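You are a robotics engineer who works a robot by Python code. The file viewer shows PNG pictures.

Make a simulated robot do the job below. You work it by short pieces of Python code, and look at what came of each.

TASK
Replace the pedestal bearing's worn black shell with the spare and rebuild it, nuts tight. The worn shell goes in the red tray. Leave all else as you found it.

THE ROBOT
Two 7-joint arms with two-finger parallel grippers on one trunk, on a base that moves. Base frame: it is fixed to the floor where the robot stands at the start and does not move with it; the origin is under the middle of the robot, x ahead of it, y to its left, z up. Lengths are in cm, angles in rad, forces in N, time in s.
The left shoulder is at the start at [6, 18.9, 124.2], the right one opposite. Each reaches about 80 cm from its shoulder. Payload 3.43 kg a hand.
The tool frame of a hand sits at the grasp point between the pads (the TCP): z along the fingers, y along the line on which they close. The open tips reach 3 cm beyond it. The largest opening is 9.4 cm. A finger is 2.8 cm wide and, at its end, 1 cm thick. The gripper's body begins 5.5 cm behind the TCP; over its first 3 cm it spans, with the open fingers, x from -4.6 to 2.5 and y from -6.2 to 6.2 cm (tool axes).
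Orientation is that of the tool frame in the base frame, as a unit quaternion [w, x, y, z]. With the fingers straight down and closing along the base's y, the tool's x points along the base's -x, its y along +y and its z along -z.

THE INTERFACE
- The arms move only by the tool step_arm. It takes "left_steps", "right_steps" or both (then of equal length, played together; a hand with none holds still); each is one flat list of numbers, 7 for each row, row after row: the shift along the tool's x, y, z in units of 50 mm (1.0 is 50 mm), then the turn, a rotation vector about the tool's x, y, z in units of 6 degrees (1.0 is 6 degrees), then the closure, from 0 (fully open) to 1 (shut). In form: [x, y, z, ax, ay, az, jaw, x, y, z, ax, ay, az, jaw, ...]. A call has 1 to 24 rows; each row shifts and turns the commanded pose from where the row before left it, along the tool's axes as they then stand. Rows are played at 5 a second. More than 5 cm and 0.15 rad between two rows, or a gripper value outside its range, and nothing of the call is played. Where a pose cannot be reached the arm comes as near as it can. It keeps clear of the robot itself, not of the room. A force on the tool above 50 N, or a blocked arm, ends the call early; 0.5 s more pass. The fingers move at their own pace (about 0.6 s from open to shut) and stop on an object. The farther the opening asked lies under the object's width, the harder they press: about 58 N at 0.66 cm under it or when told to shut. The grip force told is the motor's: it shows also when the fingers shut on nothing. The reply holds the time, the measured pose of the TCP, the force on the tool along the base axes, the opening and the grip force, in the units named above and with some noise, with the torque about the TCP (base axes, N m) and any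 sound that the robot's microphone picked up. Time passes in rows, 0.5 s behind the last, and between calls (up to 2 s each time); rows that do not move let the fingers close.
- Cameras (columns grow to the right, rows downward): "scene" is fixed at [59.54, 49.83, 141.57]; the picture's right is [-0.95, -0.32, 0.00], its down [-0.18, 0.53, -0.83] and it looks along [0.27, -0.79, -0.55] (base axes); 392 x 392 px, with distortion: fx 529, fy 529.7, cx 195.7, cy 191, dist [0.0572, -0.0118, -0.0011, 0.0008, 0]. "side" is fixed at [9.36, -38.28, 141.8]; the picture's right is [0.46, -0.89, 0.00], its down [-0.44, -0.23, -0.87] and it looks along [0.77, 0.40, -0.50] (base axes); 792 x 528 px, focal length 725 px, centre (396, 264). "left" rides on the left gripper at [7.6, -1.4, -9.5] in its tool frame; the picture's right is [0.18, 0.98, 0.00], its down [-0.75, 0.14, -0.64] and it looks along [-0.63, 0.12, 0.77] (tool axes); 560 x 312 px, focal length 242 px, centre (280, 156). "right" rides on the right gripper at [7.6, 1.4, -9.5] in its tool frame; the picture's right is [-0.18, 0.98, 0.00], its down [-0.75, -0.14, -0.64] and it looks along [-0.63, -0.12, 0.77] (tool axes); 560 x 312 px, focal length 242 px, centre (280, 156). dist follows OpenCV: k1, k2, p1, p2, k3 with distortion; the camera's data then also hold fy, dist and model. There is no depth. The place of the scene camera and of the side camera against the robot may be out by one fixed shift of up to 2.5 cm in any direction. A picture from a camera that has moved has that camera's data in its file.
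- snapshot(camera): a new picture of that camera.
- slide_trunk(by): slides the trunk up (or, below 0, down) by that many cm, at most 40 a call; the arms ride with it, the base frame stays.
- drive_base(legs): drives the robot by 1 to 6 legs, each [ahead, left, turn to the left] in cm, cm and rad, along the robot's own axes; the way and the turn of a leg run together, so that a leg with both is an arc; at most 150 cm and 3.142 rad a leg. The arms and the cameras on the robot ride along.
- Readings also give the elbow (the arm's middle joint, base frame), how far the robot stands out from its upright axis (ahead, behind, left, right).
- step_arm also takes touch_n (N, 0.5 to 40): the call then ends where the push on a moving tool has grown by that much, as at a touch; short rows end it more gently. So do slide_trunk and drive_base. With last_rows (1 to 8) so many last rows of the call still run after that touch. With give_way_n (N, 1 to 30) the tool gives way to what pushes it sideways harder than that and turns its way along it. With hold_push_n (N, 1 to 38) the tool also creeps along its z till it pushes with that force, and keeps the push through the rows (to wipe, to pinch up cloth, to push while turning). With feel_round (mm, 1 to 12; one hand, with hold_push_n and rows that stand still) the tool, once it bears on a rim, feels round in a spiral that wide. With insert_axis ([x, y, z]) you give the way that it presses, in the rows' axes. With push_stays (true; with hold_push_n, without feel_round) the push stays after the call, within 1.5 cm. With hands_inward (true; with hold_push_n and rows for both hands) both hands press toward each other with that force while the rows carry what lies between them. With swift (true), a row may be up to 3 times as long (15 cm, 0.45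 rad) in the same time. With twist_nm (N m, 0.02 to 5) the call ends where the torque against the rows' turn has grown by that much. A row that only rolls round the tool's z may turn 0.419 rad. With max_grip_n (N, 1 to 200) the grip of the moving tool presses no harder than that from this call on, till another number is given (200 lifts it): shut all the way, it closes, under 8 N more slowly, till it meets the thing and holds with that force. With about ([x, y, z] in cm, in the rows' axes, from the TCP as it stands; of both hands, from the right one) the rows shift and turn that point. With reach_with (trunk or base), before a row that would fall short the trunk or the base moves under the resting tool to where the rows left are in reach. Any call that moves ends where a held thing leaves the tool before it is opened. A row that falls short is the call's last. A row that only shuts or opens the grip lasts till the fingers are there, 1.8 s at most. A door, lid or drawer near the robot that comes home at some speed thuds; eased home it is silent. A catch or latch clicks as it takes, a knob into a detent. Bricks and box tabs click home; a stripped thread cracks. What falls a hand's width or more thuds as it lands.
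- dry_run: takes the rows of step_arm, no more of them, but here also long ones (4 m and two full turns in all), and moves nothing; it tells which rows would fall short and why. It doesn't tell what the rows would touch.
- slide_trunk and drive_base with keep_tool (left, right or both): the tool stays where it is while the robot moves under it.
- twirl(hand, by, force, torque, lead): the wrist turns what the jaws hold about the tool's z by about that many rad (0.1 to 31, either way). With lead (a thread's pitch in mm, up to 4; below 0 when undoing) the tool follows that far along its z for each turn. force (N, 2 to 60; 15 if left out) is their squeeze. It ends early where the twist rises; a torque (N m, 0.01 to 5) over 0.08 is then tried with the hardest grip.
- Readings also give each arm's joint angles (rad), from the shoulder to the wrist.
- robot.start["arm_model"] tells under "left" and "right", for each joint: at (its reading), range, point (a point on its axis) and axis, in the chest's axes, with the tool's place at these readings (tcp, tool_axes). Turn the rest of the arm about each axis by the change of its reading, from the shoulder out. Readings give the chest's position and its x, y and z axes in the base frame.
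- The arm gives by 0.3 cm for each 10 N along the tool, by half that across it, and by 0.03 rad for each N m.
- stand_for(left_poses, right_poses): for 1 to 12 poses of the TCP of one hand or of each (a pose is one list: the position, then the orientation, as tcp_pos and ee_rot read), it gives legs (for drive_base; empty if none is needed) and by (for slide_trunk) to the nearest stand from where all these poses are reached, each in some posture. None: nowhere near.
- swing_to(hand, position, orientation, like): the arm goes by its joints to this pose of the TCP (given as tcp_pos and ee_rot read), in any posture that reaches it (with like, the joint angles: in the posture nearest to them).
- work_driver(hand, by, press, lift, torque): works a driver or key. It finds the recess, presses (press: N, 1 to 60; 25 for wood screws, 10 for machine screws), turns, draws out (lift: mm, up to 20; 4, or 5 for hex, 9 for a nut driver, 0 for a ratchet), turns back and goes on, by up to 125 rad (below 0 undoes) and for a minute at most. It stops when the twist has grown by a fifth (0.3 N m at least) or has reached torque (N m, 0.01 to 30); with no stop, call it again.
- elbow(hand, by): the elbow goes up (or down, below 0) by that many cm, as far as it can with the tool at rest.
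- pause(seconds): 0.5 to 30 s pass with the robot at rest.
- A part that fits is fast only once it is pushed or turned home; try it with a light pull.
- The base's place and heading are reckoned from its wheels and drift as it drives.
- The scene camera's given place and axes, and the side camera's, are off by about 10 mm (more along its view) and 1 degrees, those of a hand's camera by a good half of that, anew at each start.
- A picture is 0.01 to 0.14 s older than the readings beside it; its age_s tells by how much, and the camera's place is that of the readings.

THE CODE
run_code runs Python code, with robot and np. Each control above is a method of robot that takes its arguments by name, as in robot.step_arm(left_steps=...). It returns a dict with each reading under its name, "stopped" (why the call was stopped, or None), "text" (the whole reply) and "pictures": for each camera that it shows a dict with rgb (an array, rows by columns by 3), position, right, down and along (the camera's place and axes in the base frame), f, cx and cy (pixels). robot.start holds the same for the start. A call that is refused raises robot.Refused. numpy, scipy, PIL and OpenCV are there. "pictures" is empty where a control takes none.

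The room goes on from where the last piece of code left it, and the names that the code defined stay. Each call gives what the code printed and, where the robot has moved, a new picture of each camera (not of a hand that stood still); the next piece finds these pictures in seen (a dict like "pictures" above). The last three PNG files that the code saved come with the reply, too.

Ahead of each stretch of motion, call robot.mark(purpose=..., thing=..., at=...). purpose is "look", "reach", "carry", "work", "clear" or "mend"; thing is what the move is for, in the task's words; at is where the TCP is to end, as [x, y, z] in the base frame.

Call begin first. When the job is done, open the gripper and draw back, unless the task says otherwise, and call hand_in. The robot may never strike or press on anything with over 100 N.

Request:
begin()

```text
The code runs in /workdir/runs/start0.
time: 0.0
left_tcp_pos: [47.65, 21.04, 108.25]
left_ee_rot: [-0.001, -0.001, 1.0, 0.0]
left_force: [-0.5, -0.3, -0.1]
left_wrist_torque: [-0.01, -0.02, 0.01]
left_opening: 9.4
left_gripper_force: 0.1
left_joint angles: [0.052, 0.489, 0.307, 1.625, 0.0, 0.721, -0.052]
left_elbow: [26.99, 19.69, 146.8]
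right_tcp_pos: [31.34, -15.64, 112.37]
right_ee_rot: [0.0, 0.0, 1.0, 0.001]
right_force: [0.2, 0.4, 0.0]
right_wrist_torque: [-0.01, -0.02, -0.03]
right_opening: 9.39
right_gripper_force: 0.0
right_joint angles: [-0.127, -0.094, 0.466, 2.183, 0.0, 0.586, 0.127]
right_elbow: [13.51, -18.18, 153.49]
trunk travel left (down, up): [-81.4, 17.6]
robot x, y, heading: [-0.0, -0.31, 0.003]
stands out: [52.4, 23.0, 27.3, 26.2]
chest position: [0.22, 0.09, 124.13]
chest axes: [[1.0, 0.0, -0.0013], [0.0, 1.0, -0.0001], [0.0013, 0.0001, 1.0]]
at 0 s; pictures: scene, right, left, side
```

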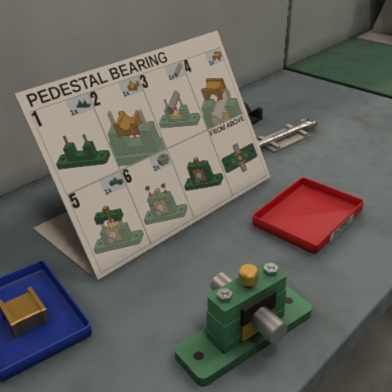

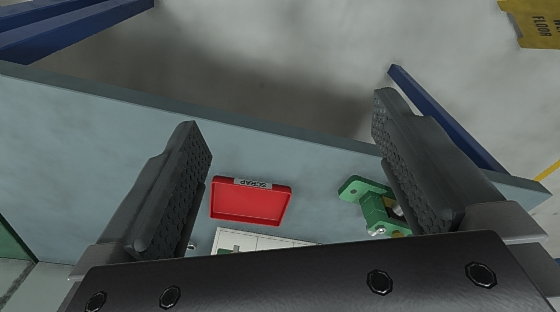

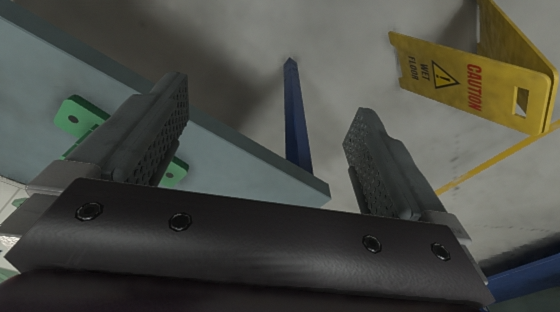

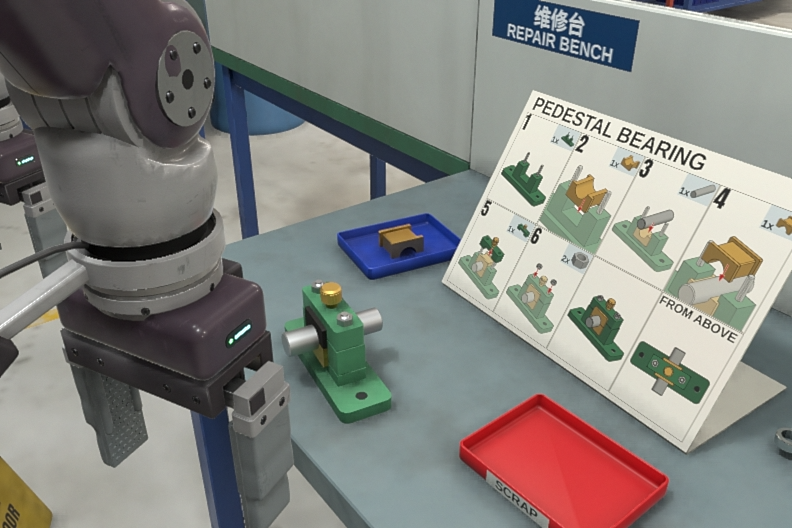

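```python
from PIL import Image
import cv2
print(robot.start.keys())
P=robot.start['pictures']
for k,v in P.items():
    print(k,{a:(b if a!='rgb' else b.shape) for a,b in v.items()})
print(robot.start['arm_model'])
def crop(p,box,s,name):
    im=Image.fromarray(p['rgb'] if isinstance(p,dict) else p).crop(box)
    im=im.resize((int(im.width*s),int(im.height*s)),Image.LANCZOS); im.save(name)
crop(P['side'],(440,80,792,460),3.2,'a.png')
crop(P['side'],(270,200,470,430),5,'b.png')
crop(P['scene'],(0,0,392,392),3,'c.png')
```

```text
dict_keys(['stopped', 'text', 'time', 'left_tcp_pos', 'left_ee_rot', 'left_force', 'left_wrist_torque', 'left_opening', 'left_gripper_force', 'left_joint angles', 'left_elbow', 'right_tcp_pos', 'right_ee_rot', 'right_force', 'right_wrist_torque', 'right_opening', 'right_gripper_force', 'right_joint angles', 'right_elbow', 'trunk travel left (down, up)', 'robot x, y, heading', 'stands out', 'chest position', 'chest axes', 'pictures', 'arm_model'])
scene {'position': array([ 59.54,  49.83, 141.57]), 'right': array([-0.9479, -0.3186,  0.    ]), 'down': array([-0.1768,  0.526 , -0.8319]), 'along': array([ 0.265 , -0.7886, -0.5549]), 'f': 529.0, 'cx': 195.7, 'cy': 191.0, 'fy': 529.7, 'dist': array([ 0.0572, -0.0118, -0.0011,  0.0008,  0.    ]), 'model': 'radial', 'age_s': 0.046, 'rgb': (392, 392, 3)}
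right {'position': array([ 23.74, -14.25, 121.88]), 'right': array([ 1.839e-01,  9.830e-01, -4.000e-04]), 'down': array([ 0.7538, -0.1408,  0.6418]), 'along': array([ 0.6308, -0.1183, -0.7668]), 'f': 241.5, 'cx': 280.0, 'cy': 156.0, 'age_s': 0.022, 'rgb': (312, 560, 3)}
left {'position': array([ 40.21,  19.62, 117.79]), 'right': array([-0.1851,  0.9827, -0.0027]), 'down': array([0.7543, 0.1439, 0.6405]), 'along': array([ 0.6299,  0.1165, -0.7679]), 'f': 241.5, 'cx': 280.0, 'cy': 156.0, 'age_s': 0.028, 'rgb': (312, 560, 3)}
side {'position': array([  9.36, -38.28, 141.8 ]), 'right': array([ 0.4649, -0.8854,  0.    ]), 'down': array([-0.4419, -0.2321, -0.8665]), 'along': array([ 0.7672,  0.4029, -0.4991]), 'f': 725.3, 'cx': 396.0, 'cy': 264.0, 'age_s': 0.025, 'rgb': (528, 792, 3)}
{'left': {'at': [0.05184, 0.48852, 0.30718, 1.62543, 0.0, 0.72012, -0.05184], 'range': [[-2.25147, 2.25147], [-0.31416, 2.70526], [-0.45379, 1.65806], [0.03491, 2.56563], [-2.86234, 2.86234], [-2.00713, 0.95993], [-3.00197, 3.00197]], 'point': [[5.85, 18.87, -9.95], [5.83, 18.87, 0.05], [13.26, 19.25, 14.08], [27.0, 19.96, 22.73], [35.31, 20.39, 18.53], [47.44, 21.02, 4.72], [47.46, 21.02, -2.28]], 'axis': [[-0.0013, -0.0001, 1.0], [-0.0517, 0.9987, 0.0001], [-0.0517, 0.9987, 0.0001], [-0.0517, 0.9987, 0.0001], [-0.6599, -0.0342, 0.7506], [-0.0517, 0.9987, 0.0001], [-0.0017, -0.0002, 1.0]], 'slides': [False, False, False, False, False, False, False], 'tcp': [47.48, 21.02, -15.78], 'tool_axes': [[-1.0, 0.0, -0.0017], [0.0, 1.0, 0.0002], [0.0017, 0.0002, -1.0]]}, 'right': {'at': [-0.12671, -0.09495, 0.46583, 2.18306, -0.00035, 0.5873, 0.12706], 'range': [[-2.25147, 2.25147], [-0.31416, 2.70526], [-0.45379, 1.65806], [0.03491, 2.56563], [-2.86234, 2.86234], [-2.00713, 0.95993], [-3.00197, 3.00197]],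 'point': [[5.85, -18.9, -9.95], [5.83, -18.9, 0.05], [4.32, -19.09, 15.85], [13.22, -17.96, 29.4], [20.85, -16.99, 24.13], [30.98, -15.7, 8.83], [30.99, -15.7, 1.83]], 'axis': [[0.0013, 0.0001, -1.0], [-0.1263, 0.992, 0.0], [-0.1263, 0.992, 0.0], [-0.1263, 0.992, 0.0], [0.551, 0.0701, -0.8316], [-0.1266, 0.992, -0.0002], [0.0016, 0.0, -1.0]], 'slides': [False, False, False, False, False, False, False], 'tcp': [31.01, -15.7, -11.67], 'tool_axes': [[-1.0, 0.0001, -0.0016], [0.0001, 1.0, 0.0], [0.0016, 0.0, -1.0]]}}
at 0 s; pictures: a.png, b.png, c.png
```

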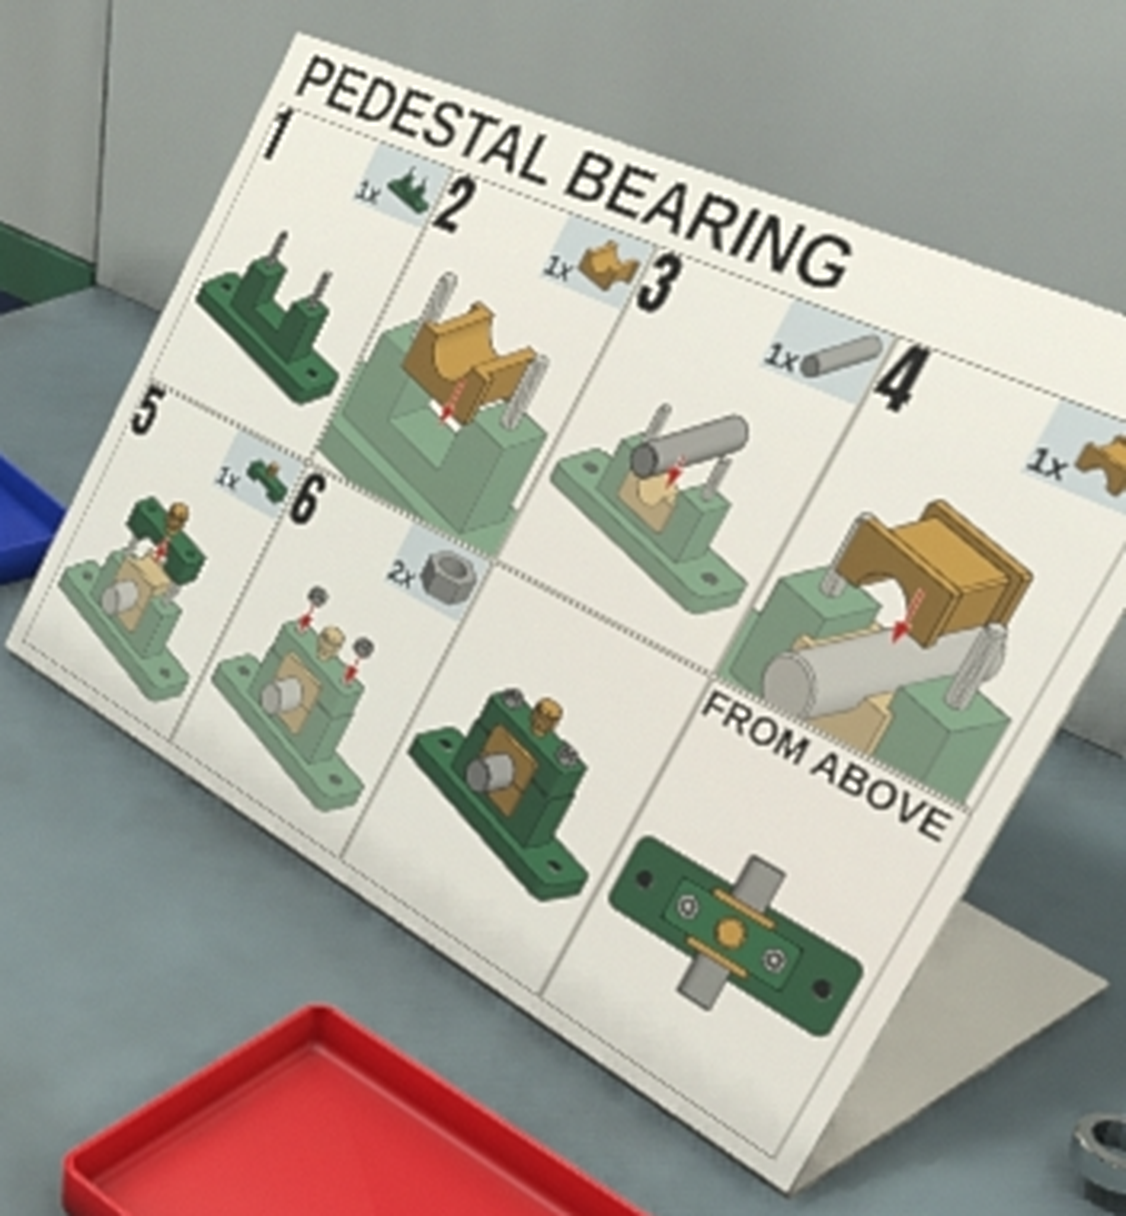

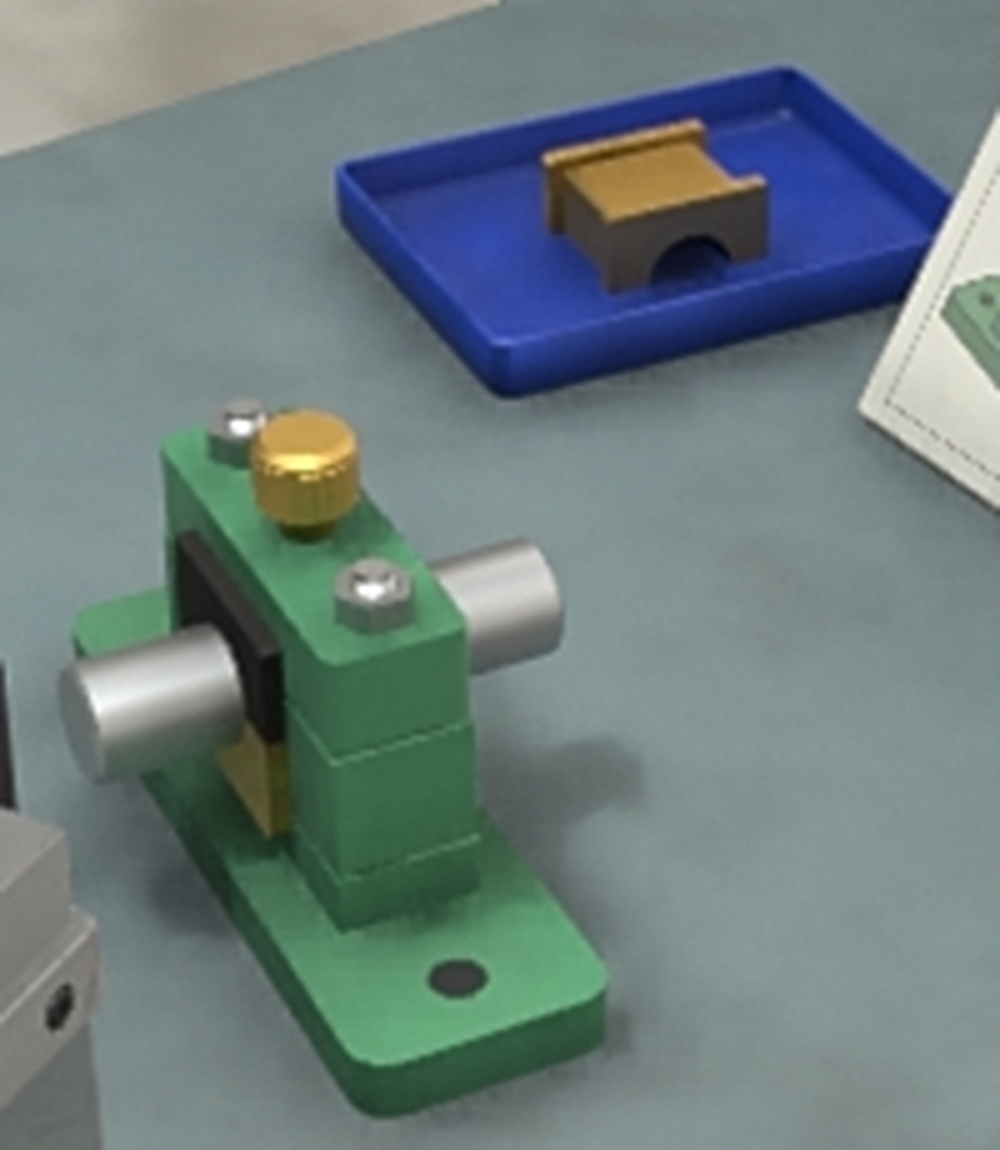

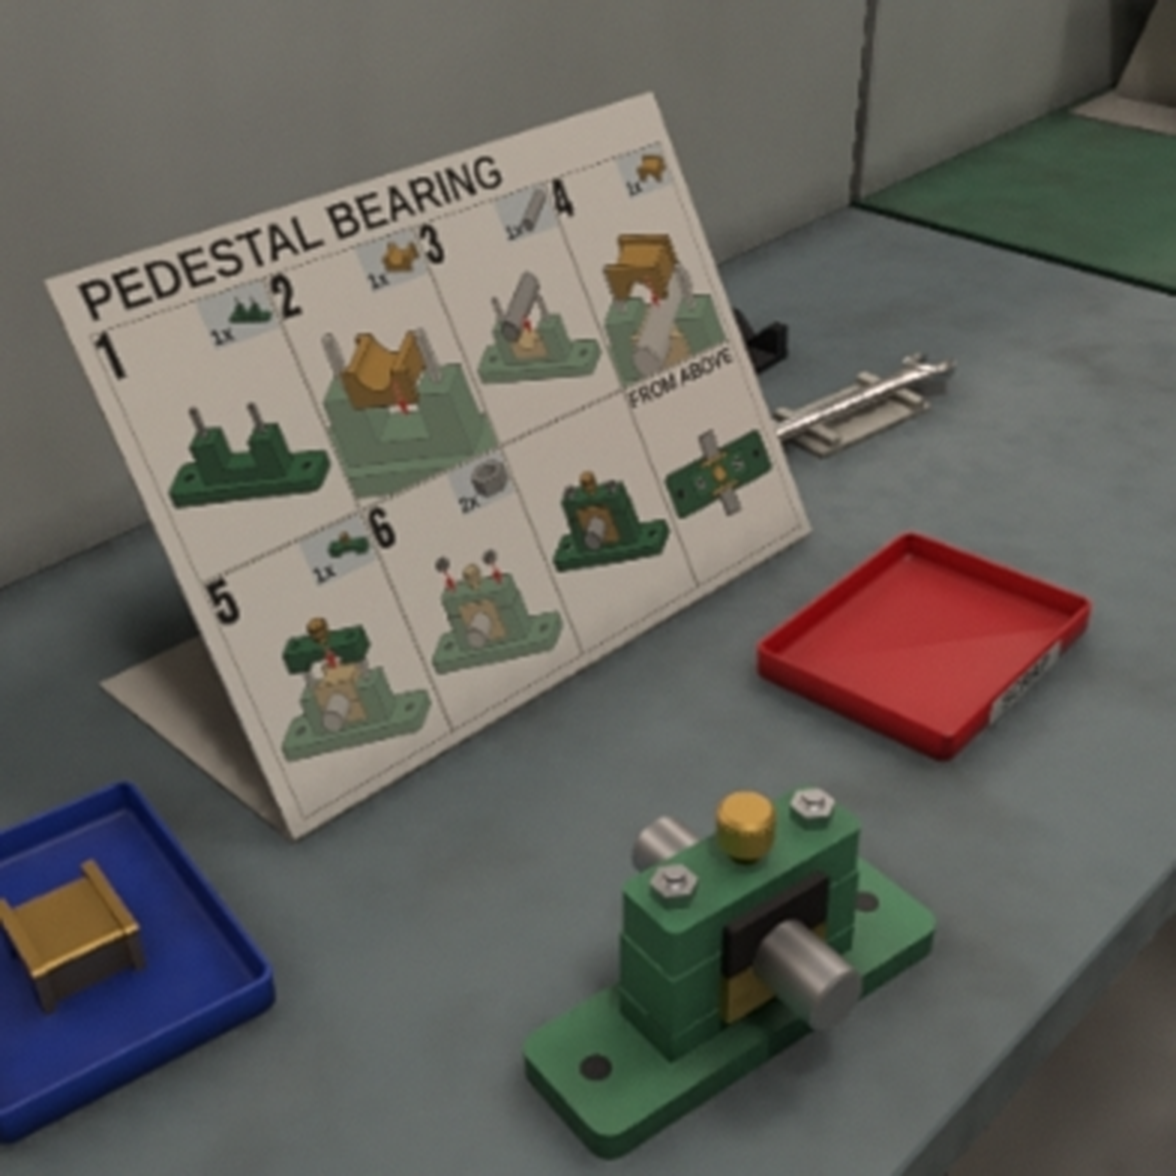

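```python
def avg(cam,n=8):
    ps=[robot.snapshot(camera=cam)['pictures'][cam] for i in range(n)]
    p=dict(ps[0]); p['rgb']=np.clip(np.mean([q['rgb'].astype(float) for q in ps],0),0,255).astype(np.uint8)
    for k in ['position','right','down','along']:
        p[k]=np.mean([q[k] for q in ps],0)
    return p
S0={c:avg(c) for c in ['scene','side','left','right']}
from PIL import ImageDraw
def gcrop(p,box,s,name,step=10,pts=None,gain=1.0,lines=None):
    a=p['rgb'] if isinstance(p,dict) else p
    if gain!=1: a=np.clip(a.astype(float)*gain,0,255).astype(np.uint8)
    im=Image.fromarray(a).crop(box)
    im=im.resize((int(im.width*s),int(im.height*s)),Image.BICUBIC)
    d=ImageDraw.Draw(im)
    if step:
        for x in range((box[0]//step+1)*step,box[2],step):
            X=(x-box[0]+0.5)*s; d.line([(X,0),(X,8)],fill=(255,255,0)); d.text((X+2,8),str(x),fill=(255,255,0))
        for y in range((box[1]//step+1)*step,box[3],step):
            Y=(y-box[1]+0.5)*s; d.line([(0,Y),(8,Y)],fill=(255,255,0)); d.text((10,Y-4),str(y),fill=(255,255,0))
    if pts is not None:
        for (x,y) in pts:
            X=(x-box[0]+0.5)*s;Y=(y-box[1]+0.5)*s
            d.ellipse([X-2,Y-2,X+2,Y+2],fill=(255,0,255))
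    if lines is not None:
        for L in lines:
            d.line([((x-box[0]+0.5)*s,(y-box[1]+0.5)*s) for x,y in L],fill=(255,0,255))
    im.save(name)
gcrop(S0['side'],(275,270,405,430),8,'a.png')
gcrop(S0['scene'],(168,255,320,392),8,'b.png',gain=1.4)
gcrop(S0['scene'],(235,95,335,165),10,'c.png',gain=1.3)
```

```text
at 0 s; pictures: a.png, b.png, c.png
```

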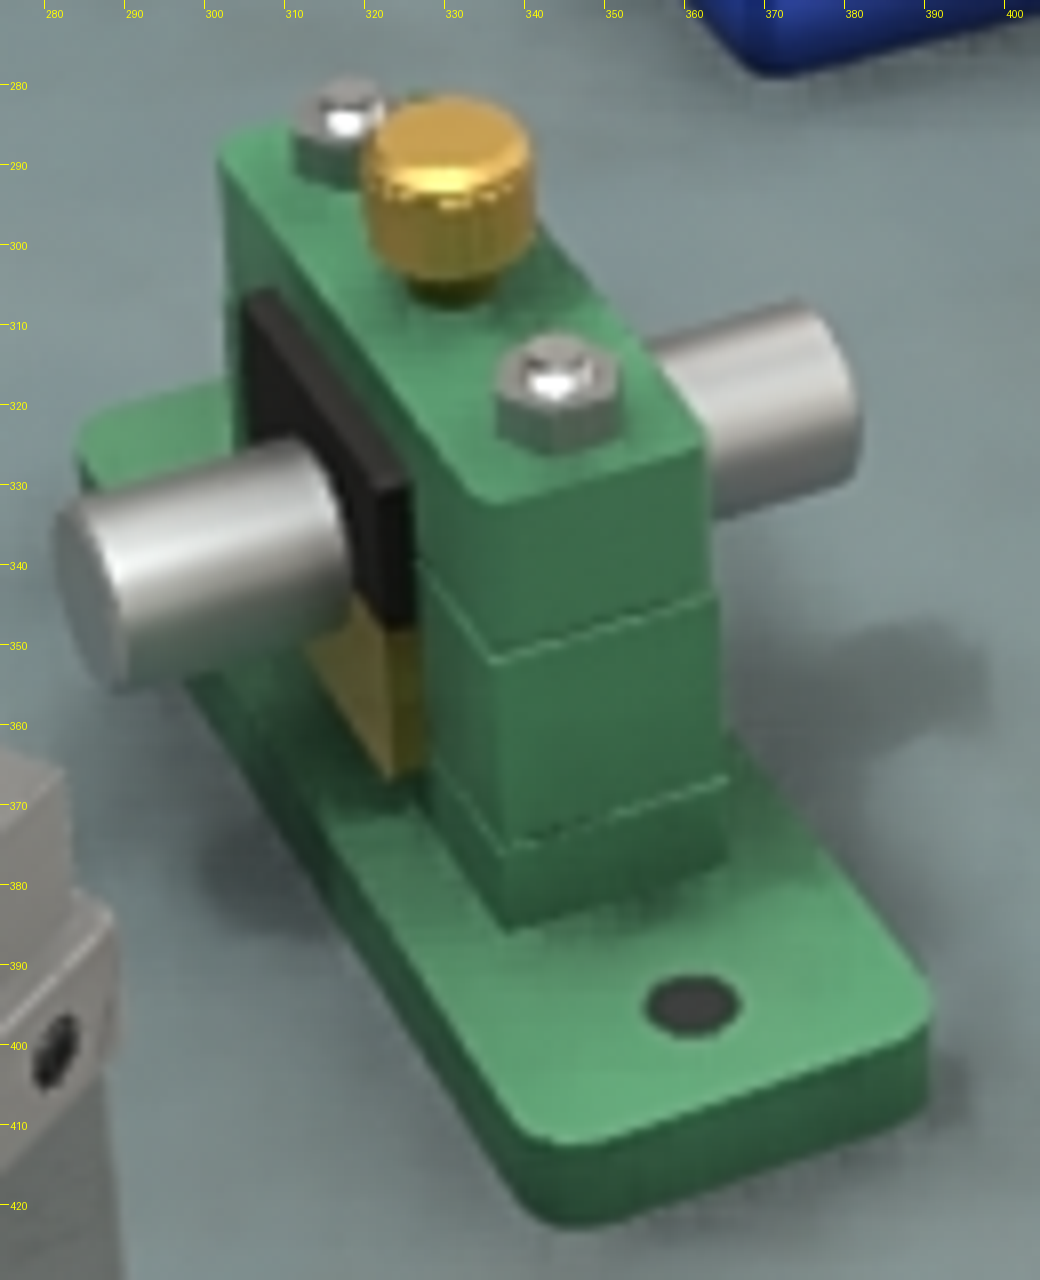

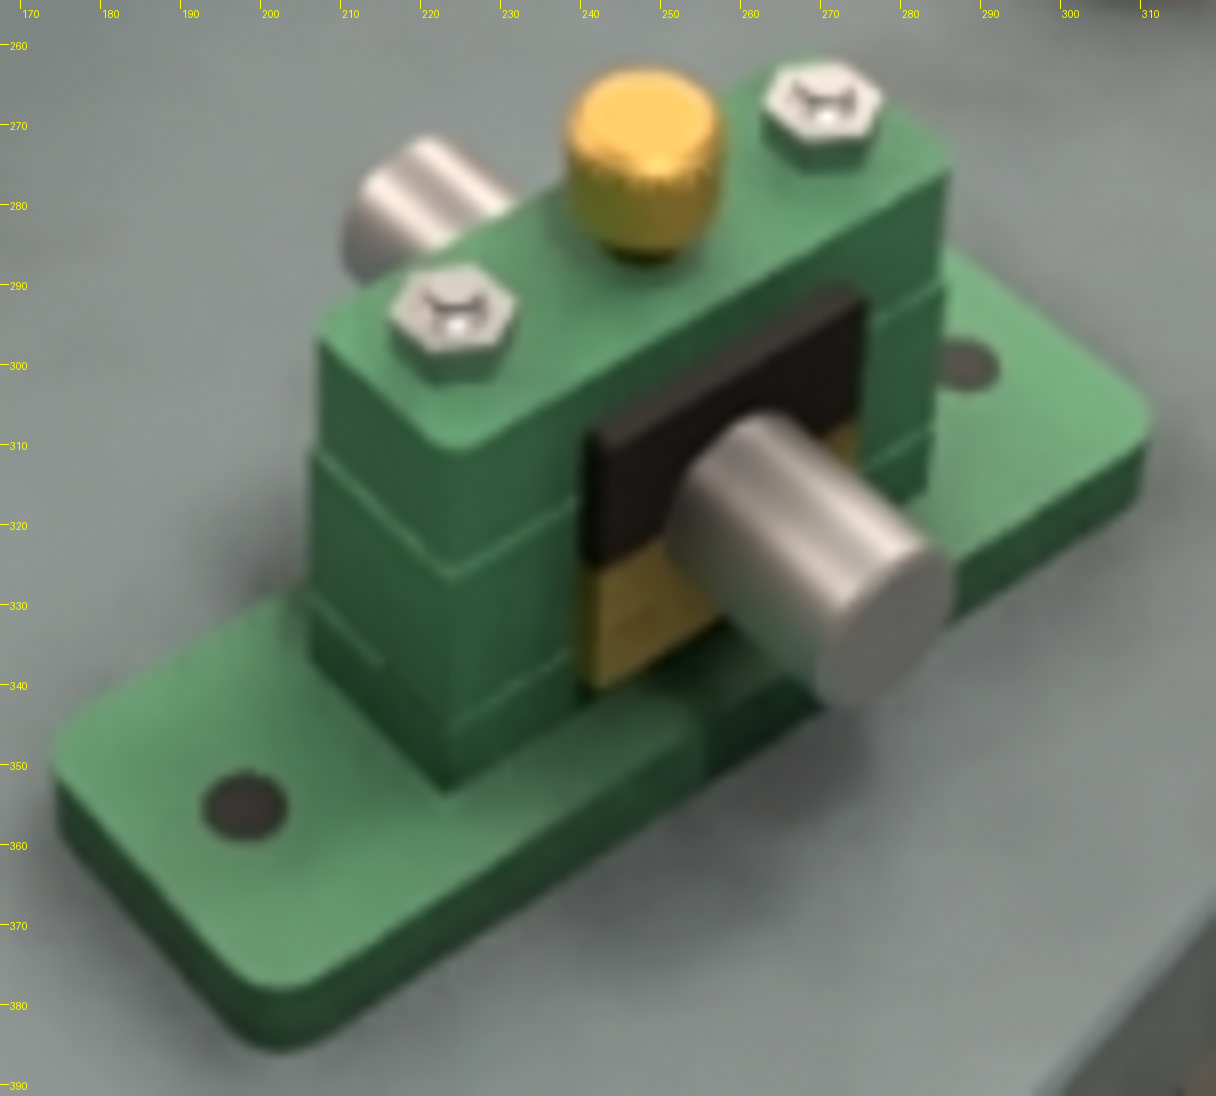

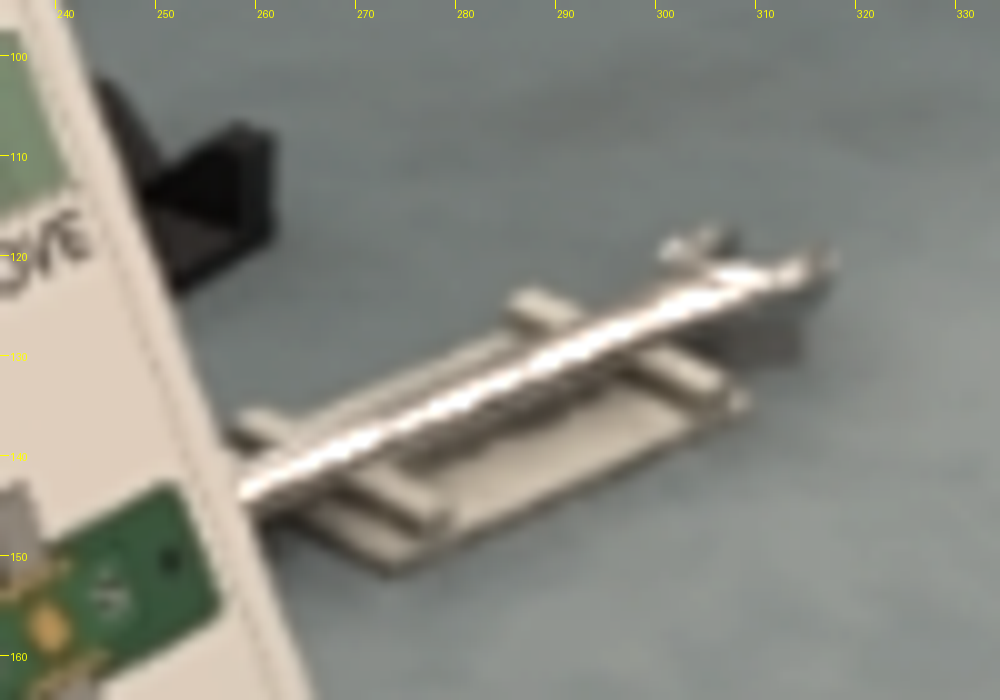

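```python
from scipy.spatial.transform import Rotation as Rot
def ray(p,u,v):
    u=u+0.5; v=v+0.5
    fx=p['f']; fy=p.get('fy',fx)
    if 'dist' in p:
        K=np.array([[fx,0,p['cx']],[0,fy,p['cy']],[0,0,1.]])
        x,y=cv2.undistortPoints(np.array([[[u,v]]],float),K,np.array(p['dist']))[0,0]
    else: x=(u-p['cx'])/fx; y=(v-p['cy'])/fy
    d=p['along']+x*p['right']+y*p['down']
    return np.array(p['position'],float),d/np.linalg.norm(d)
def proj(p,X):
    X=np.atleast_2d(np.array(X,float))-p['position']
    z=X@p['along']; x=X@p['right']/z; y=X@p['down']/z
    if 'dist' in p:
        k1,k2,p1,p2,k3=p['dist']; r2=x*x+y*y; s=1+k1*r2+k2*r2*r2+k3*r2**3
        x,y=x*s+2*p1*x*y+p2*(r2+2*x*x), y*s+p1*(r2+2*y*y)+2*p2*x*y
    return np.stack([p['f']*x+p['cx']-0.5,p.get('fy',p['f'])*y+p['cy']-0.5],1)
def tri(obs):
    A=np.zeros((3,3));b=np.zeros(3)
    for p,u,v in obs:
        o,d=ray(p,u,v); M=np.eye(3)-np.outer(d,d); A+=M; b+=M@o
    X=np.linalg.solve(A,b)
    err=[np.linalg.norm(np.cross(X-ray(p,u,v)[0],ray(p,u,v)[1])) for p,u,v in obs]
    return X,np.round(err,2)
def onz(p,u,v,z):
    o,d=ray(p,u,v); return o+d*(z-o[2])/d[2]
np.set_printoptions(precision=2,suppress=True,linewidth=150)
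sd,sc=S0['side'],S0['scene']
for n,a,b in [('nutR',(344.2,316.5),(270.4,267)),('nutL',(318,284),(224.2,293)),('cup',(330.5,286.5),(248,269)),('holeR',(361,395),(288,300)),('shaft',(285.5,344),(277.8,333.5))]:
    print(n,tri([(sd,*a),(sc,*b)]))
gcrop(S0['right'],(320,160,430,250),9,'a.png')
gcrop(S0['left'],(40,80,200,200),7,'b.png',gain=1.3)
gcrop(S0['side'],(330,205,470,285),8,'c.png')
```

```text
nutR (array([66.7 , -1.61, 95.82]), array([0.04, 0.04]))
nutL (array([71.05,  4.76, 95.88]), array([0.09, 0.09]))
cup (array([68.98,  1.58, 97.59]), array([0.08, 0.08]))
holeR (array([64.27, -4.96, 87.55]), array([0.05, 0.05]))
shaft (array([64.09,  4.96, 91.47]), array([0.03, 0.03]))
at 0 s; pictures: a.png, b.png, c.png
```

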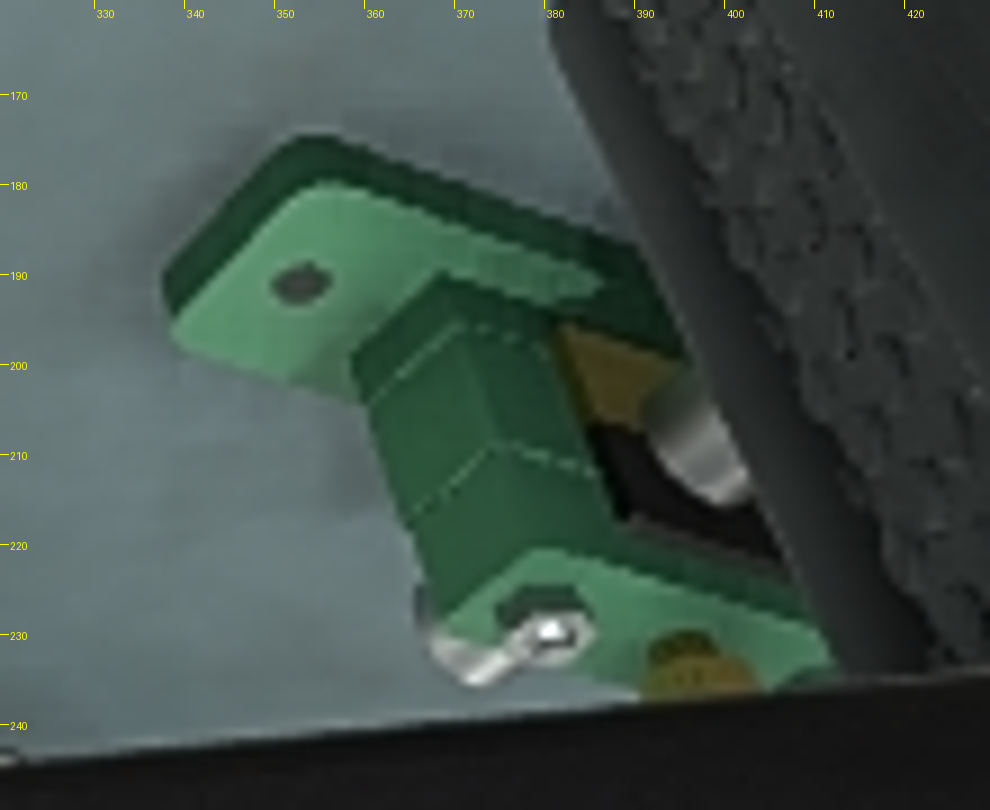

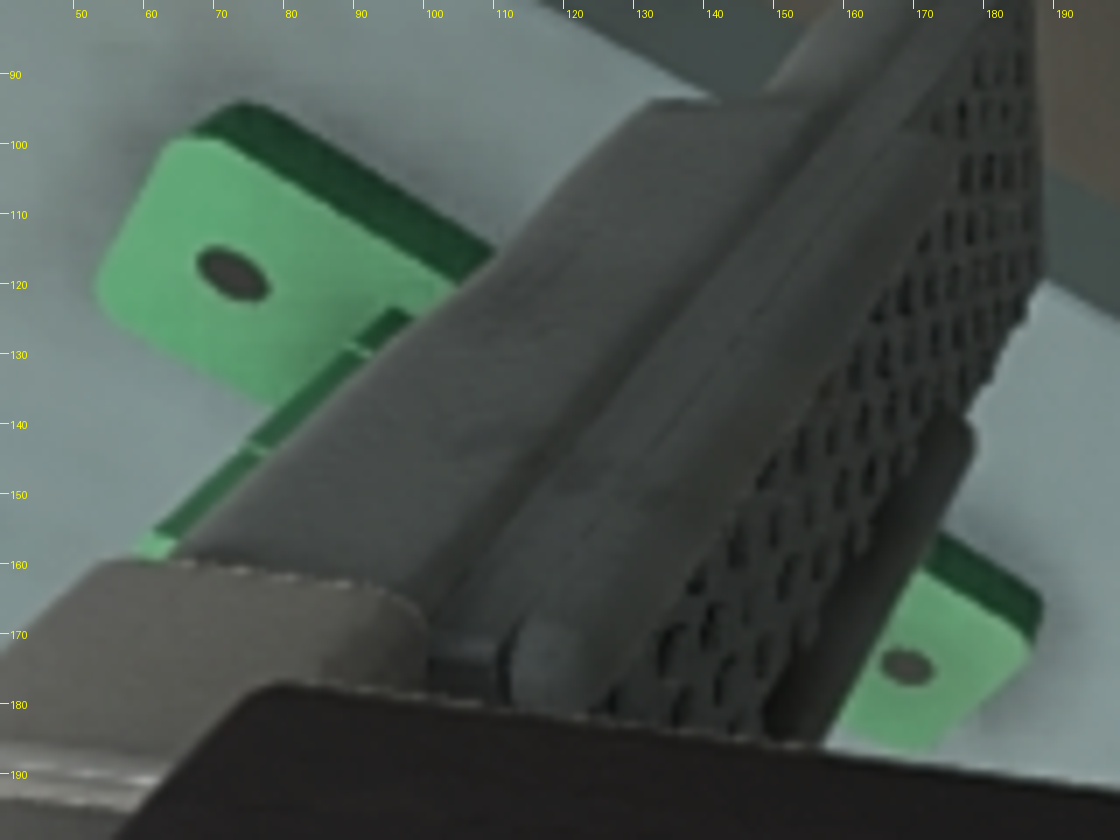

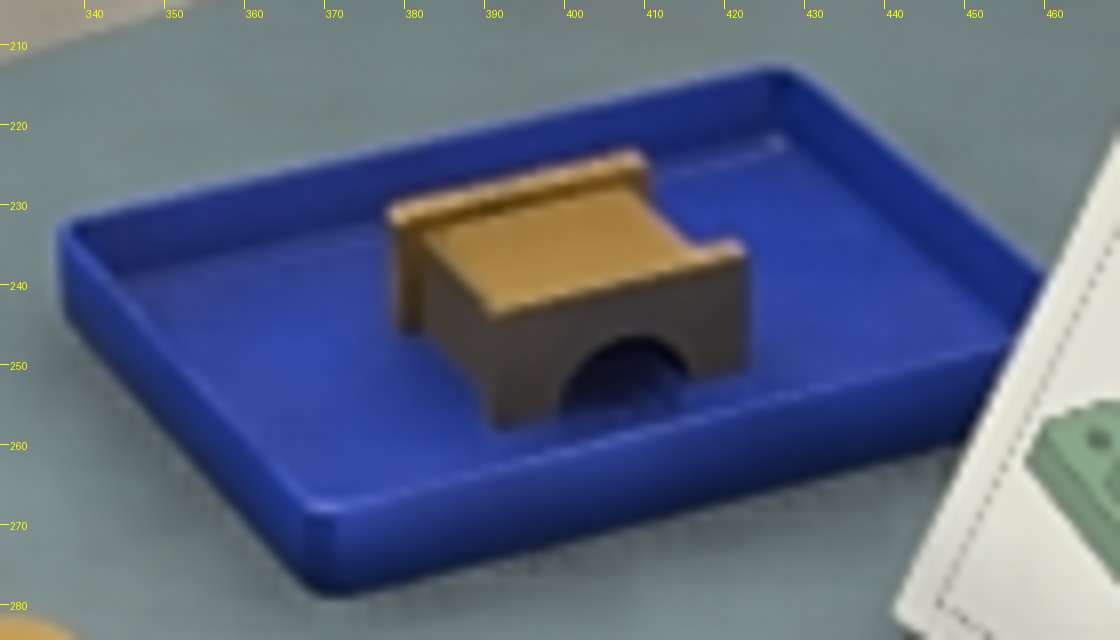

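```python
rt,lf=S0['right'],S0['left']
print('holeR',tri([(rt,353,191),(lf,72.8,118.5)]))
print('holeR all',tri([(rt,353,191),(lf,72.8,118.5),(sd,361,395),(sc,288,300)]))
print('holeL',tri([(lf,169,174.7),(sc,198,355)]), onz(sc,198,355,87.55), onz(lf,169,174.7,87.55))
print('nutR',tri([(rt,380.5,230.3),(sd,344.2,316.5),(sc,270.4,267)]))
gcrop(S0['scene'],(0,255,100,392),8,'a.png',gain=1.5)
# orthographic overview at table height
def ortho(p,z,x0,x1,y0,y1,s):
    xs=np.arange(x1,x0,-1/s); ys=np.arange(y1,y0,-1/s)
    X,Y=np.meshgrid(xs,ys,indexing='ij')
    pts=np.stack([X.ravel(),Y.ravel(),np.full(X.size,z)],1)
    uv=proj(p,pts); beh=((pts-p['position'])@p['along'])<=0; uv[beh]=-10
    uv=uv.reshape(X.shape+(2,)).astype(np.float32)
    return cv2.remap(p['rgb'],uv[...,0],uv[...,1],cv2.INTER_CUBIC)
def ortho_img(p,z,x0,x1,y0,y1,s,name,step=10,gain=1,pts=None,grid=True):
    a=np.clip(ortho(p,z,x0,x1,y0,y1,s).astype(float)*gain,0,255).astype(np.uint8)
    im=Image.fromarray(a); d=ImageDraw.Draw(im,'RGBA')
    for x in np.arange(np.ceil(x0/step)*step,x1,step):
        d.line([(0,(x1-x)*s),(im.width if grid else 10,(x1-x)*s)],fill=(255,255,0,80)); d.text((2,(x1-x)*s),'x%g'%x,fill=(255,255,0))
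    for y in np.arange(np.ceil(y0/step)*step,y1,step):
        d.line([((y1-y)*s,0),((y1-y)*s,im.height if grid else 10)],fill=(255,255,0,80)); d.text(((y1-y)*s+2,2),'y%g'%y,fill=(255,255,0))
    if pts is not None:
        for q in pts:
            X=(y1-q[1])*s;Y=(x1-q[0])*s; d.ellipse([X-2,Y-2,X+2,Y+2],fill=(255,0,255))
    im.save(name)
ortho_img(sc,86.2,35,115,-70,40,10,'b.png',gain=1.4)
ortho_img(sd,86.2,35,115,-70,40,10,'c.png')
```

```text
holeR (array([63.54, -6.19, 88.1 ]), array([0.17, 0.17]))
holeR all (array([63.95, -5.71, 87.73]), array([0.48, 0.7 , 0.54, 0.76]))
holeL (array([73.9 ,  6.06, 86.03]), array([0.71, 0.71])) [73.2   8.08 87.55] [72.94  6.03 87.55]
nutR (array([66.78, -2.14, 95.72]), array([0.69, 0.51, 0.32]))
at 0 s; pictures: a.png, b.png, c.png
```

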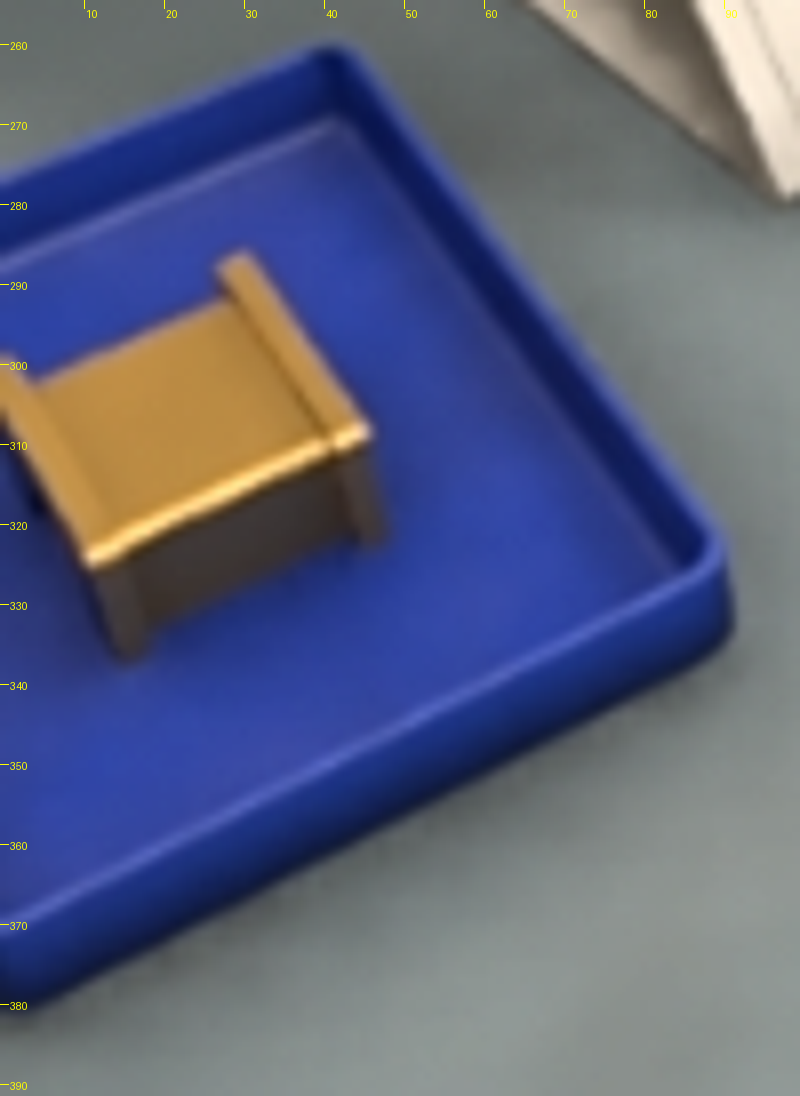

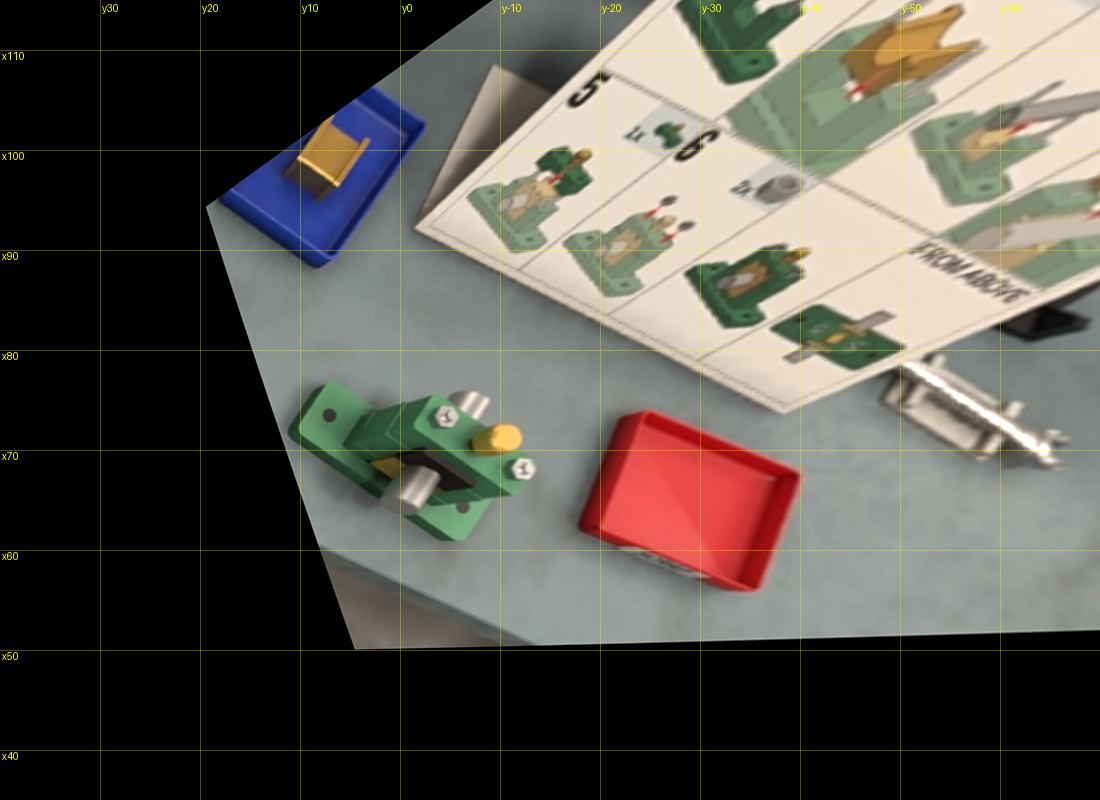

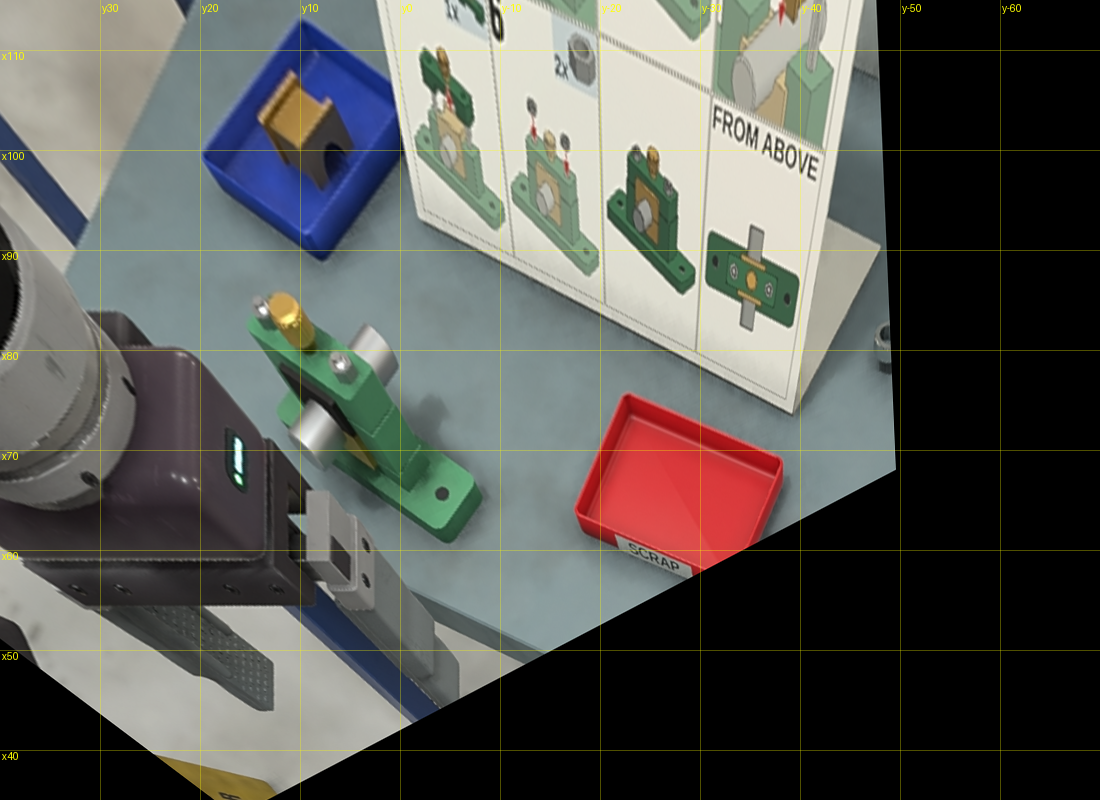

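```python
gcrop(S0['side'],(50,330,310,528),4.5,'a.png',step=20,gain=1.3)
gcrop(S0['right'],(0,0,560,312),2.2,'b.png',step=50,gain=1.5)
gcrop(S0['left'],(0,0,560,312),2.2,'c.png',step=50,gain=1.5)
print(tri([(sd,533,91),(sc,15,93)]), tri([(sd,442,282),(sc,98,279)]), tri([(sd,687,452),(sc,270,177)]))
print('edge',onz(rt,0,73,86.2),onz(rt,540,193,86.2),onz(lf,328,204,86.2),onz(lf,40,0,86.2))
print('leg',onz(lf,291,58,0),onz(rt,392,65,0),onz(rt,152,5,0))
print('sign',onz(lf,390,33,0),onz(lf,402,88,0),onz(lf,478,20,0))
```

```text
(array([106.27,  -8.83, 111.68]), array([0.54, 0.54])) (array([92.68, -1.96, 86.1 ]), array([0.39, 0.39])) (array([ 73.95, -39.21,  85.71]), array([0.27, 0.27]))
edge [ 29.55 -57.98  86.2 ] [74.31 34.93 86.2 ] [76.95 36.54 86.2 ] [49.   -5.88 86.2 ]
leg [76.53 31.69  0.  ] [76.24 33.22  0.  ] [ 30.42 -71.66   0.  ]
sign [57.72 72.72  0.  ] [80.6  91.01  0.  ] [ 45.9  107.58   0.  ]
at 0 s; pictures: a.png, b.png, c.png
```

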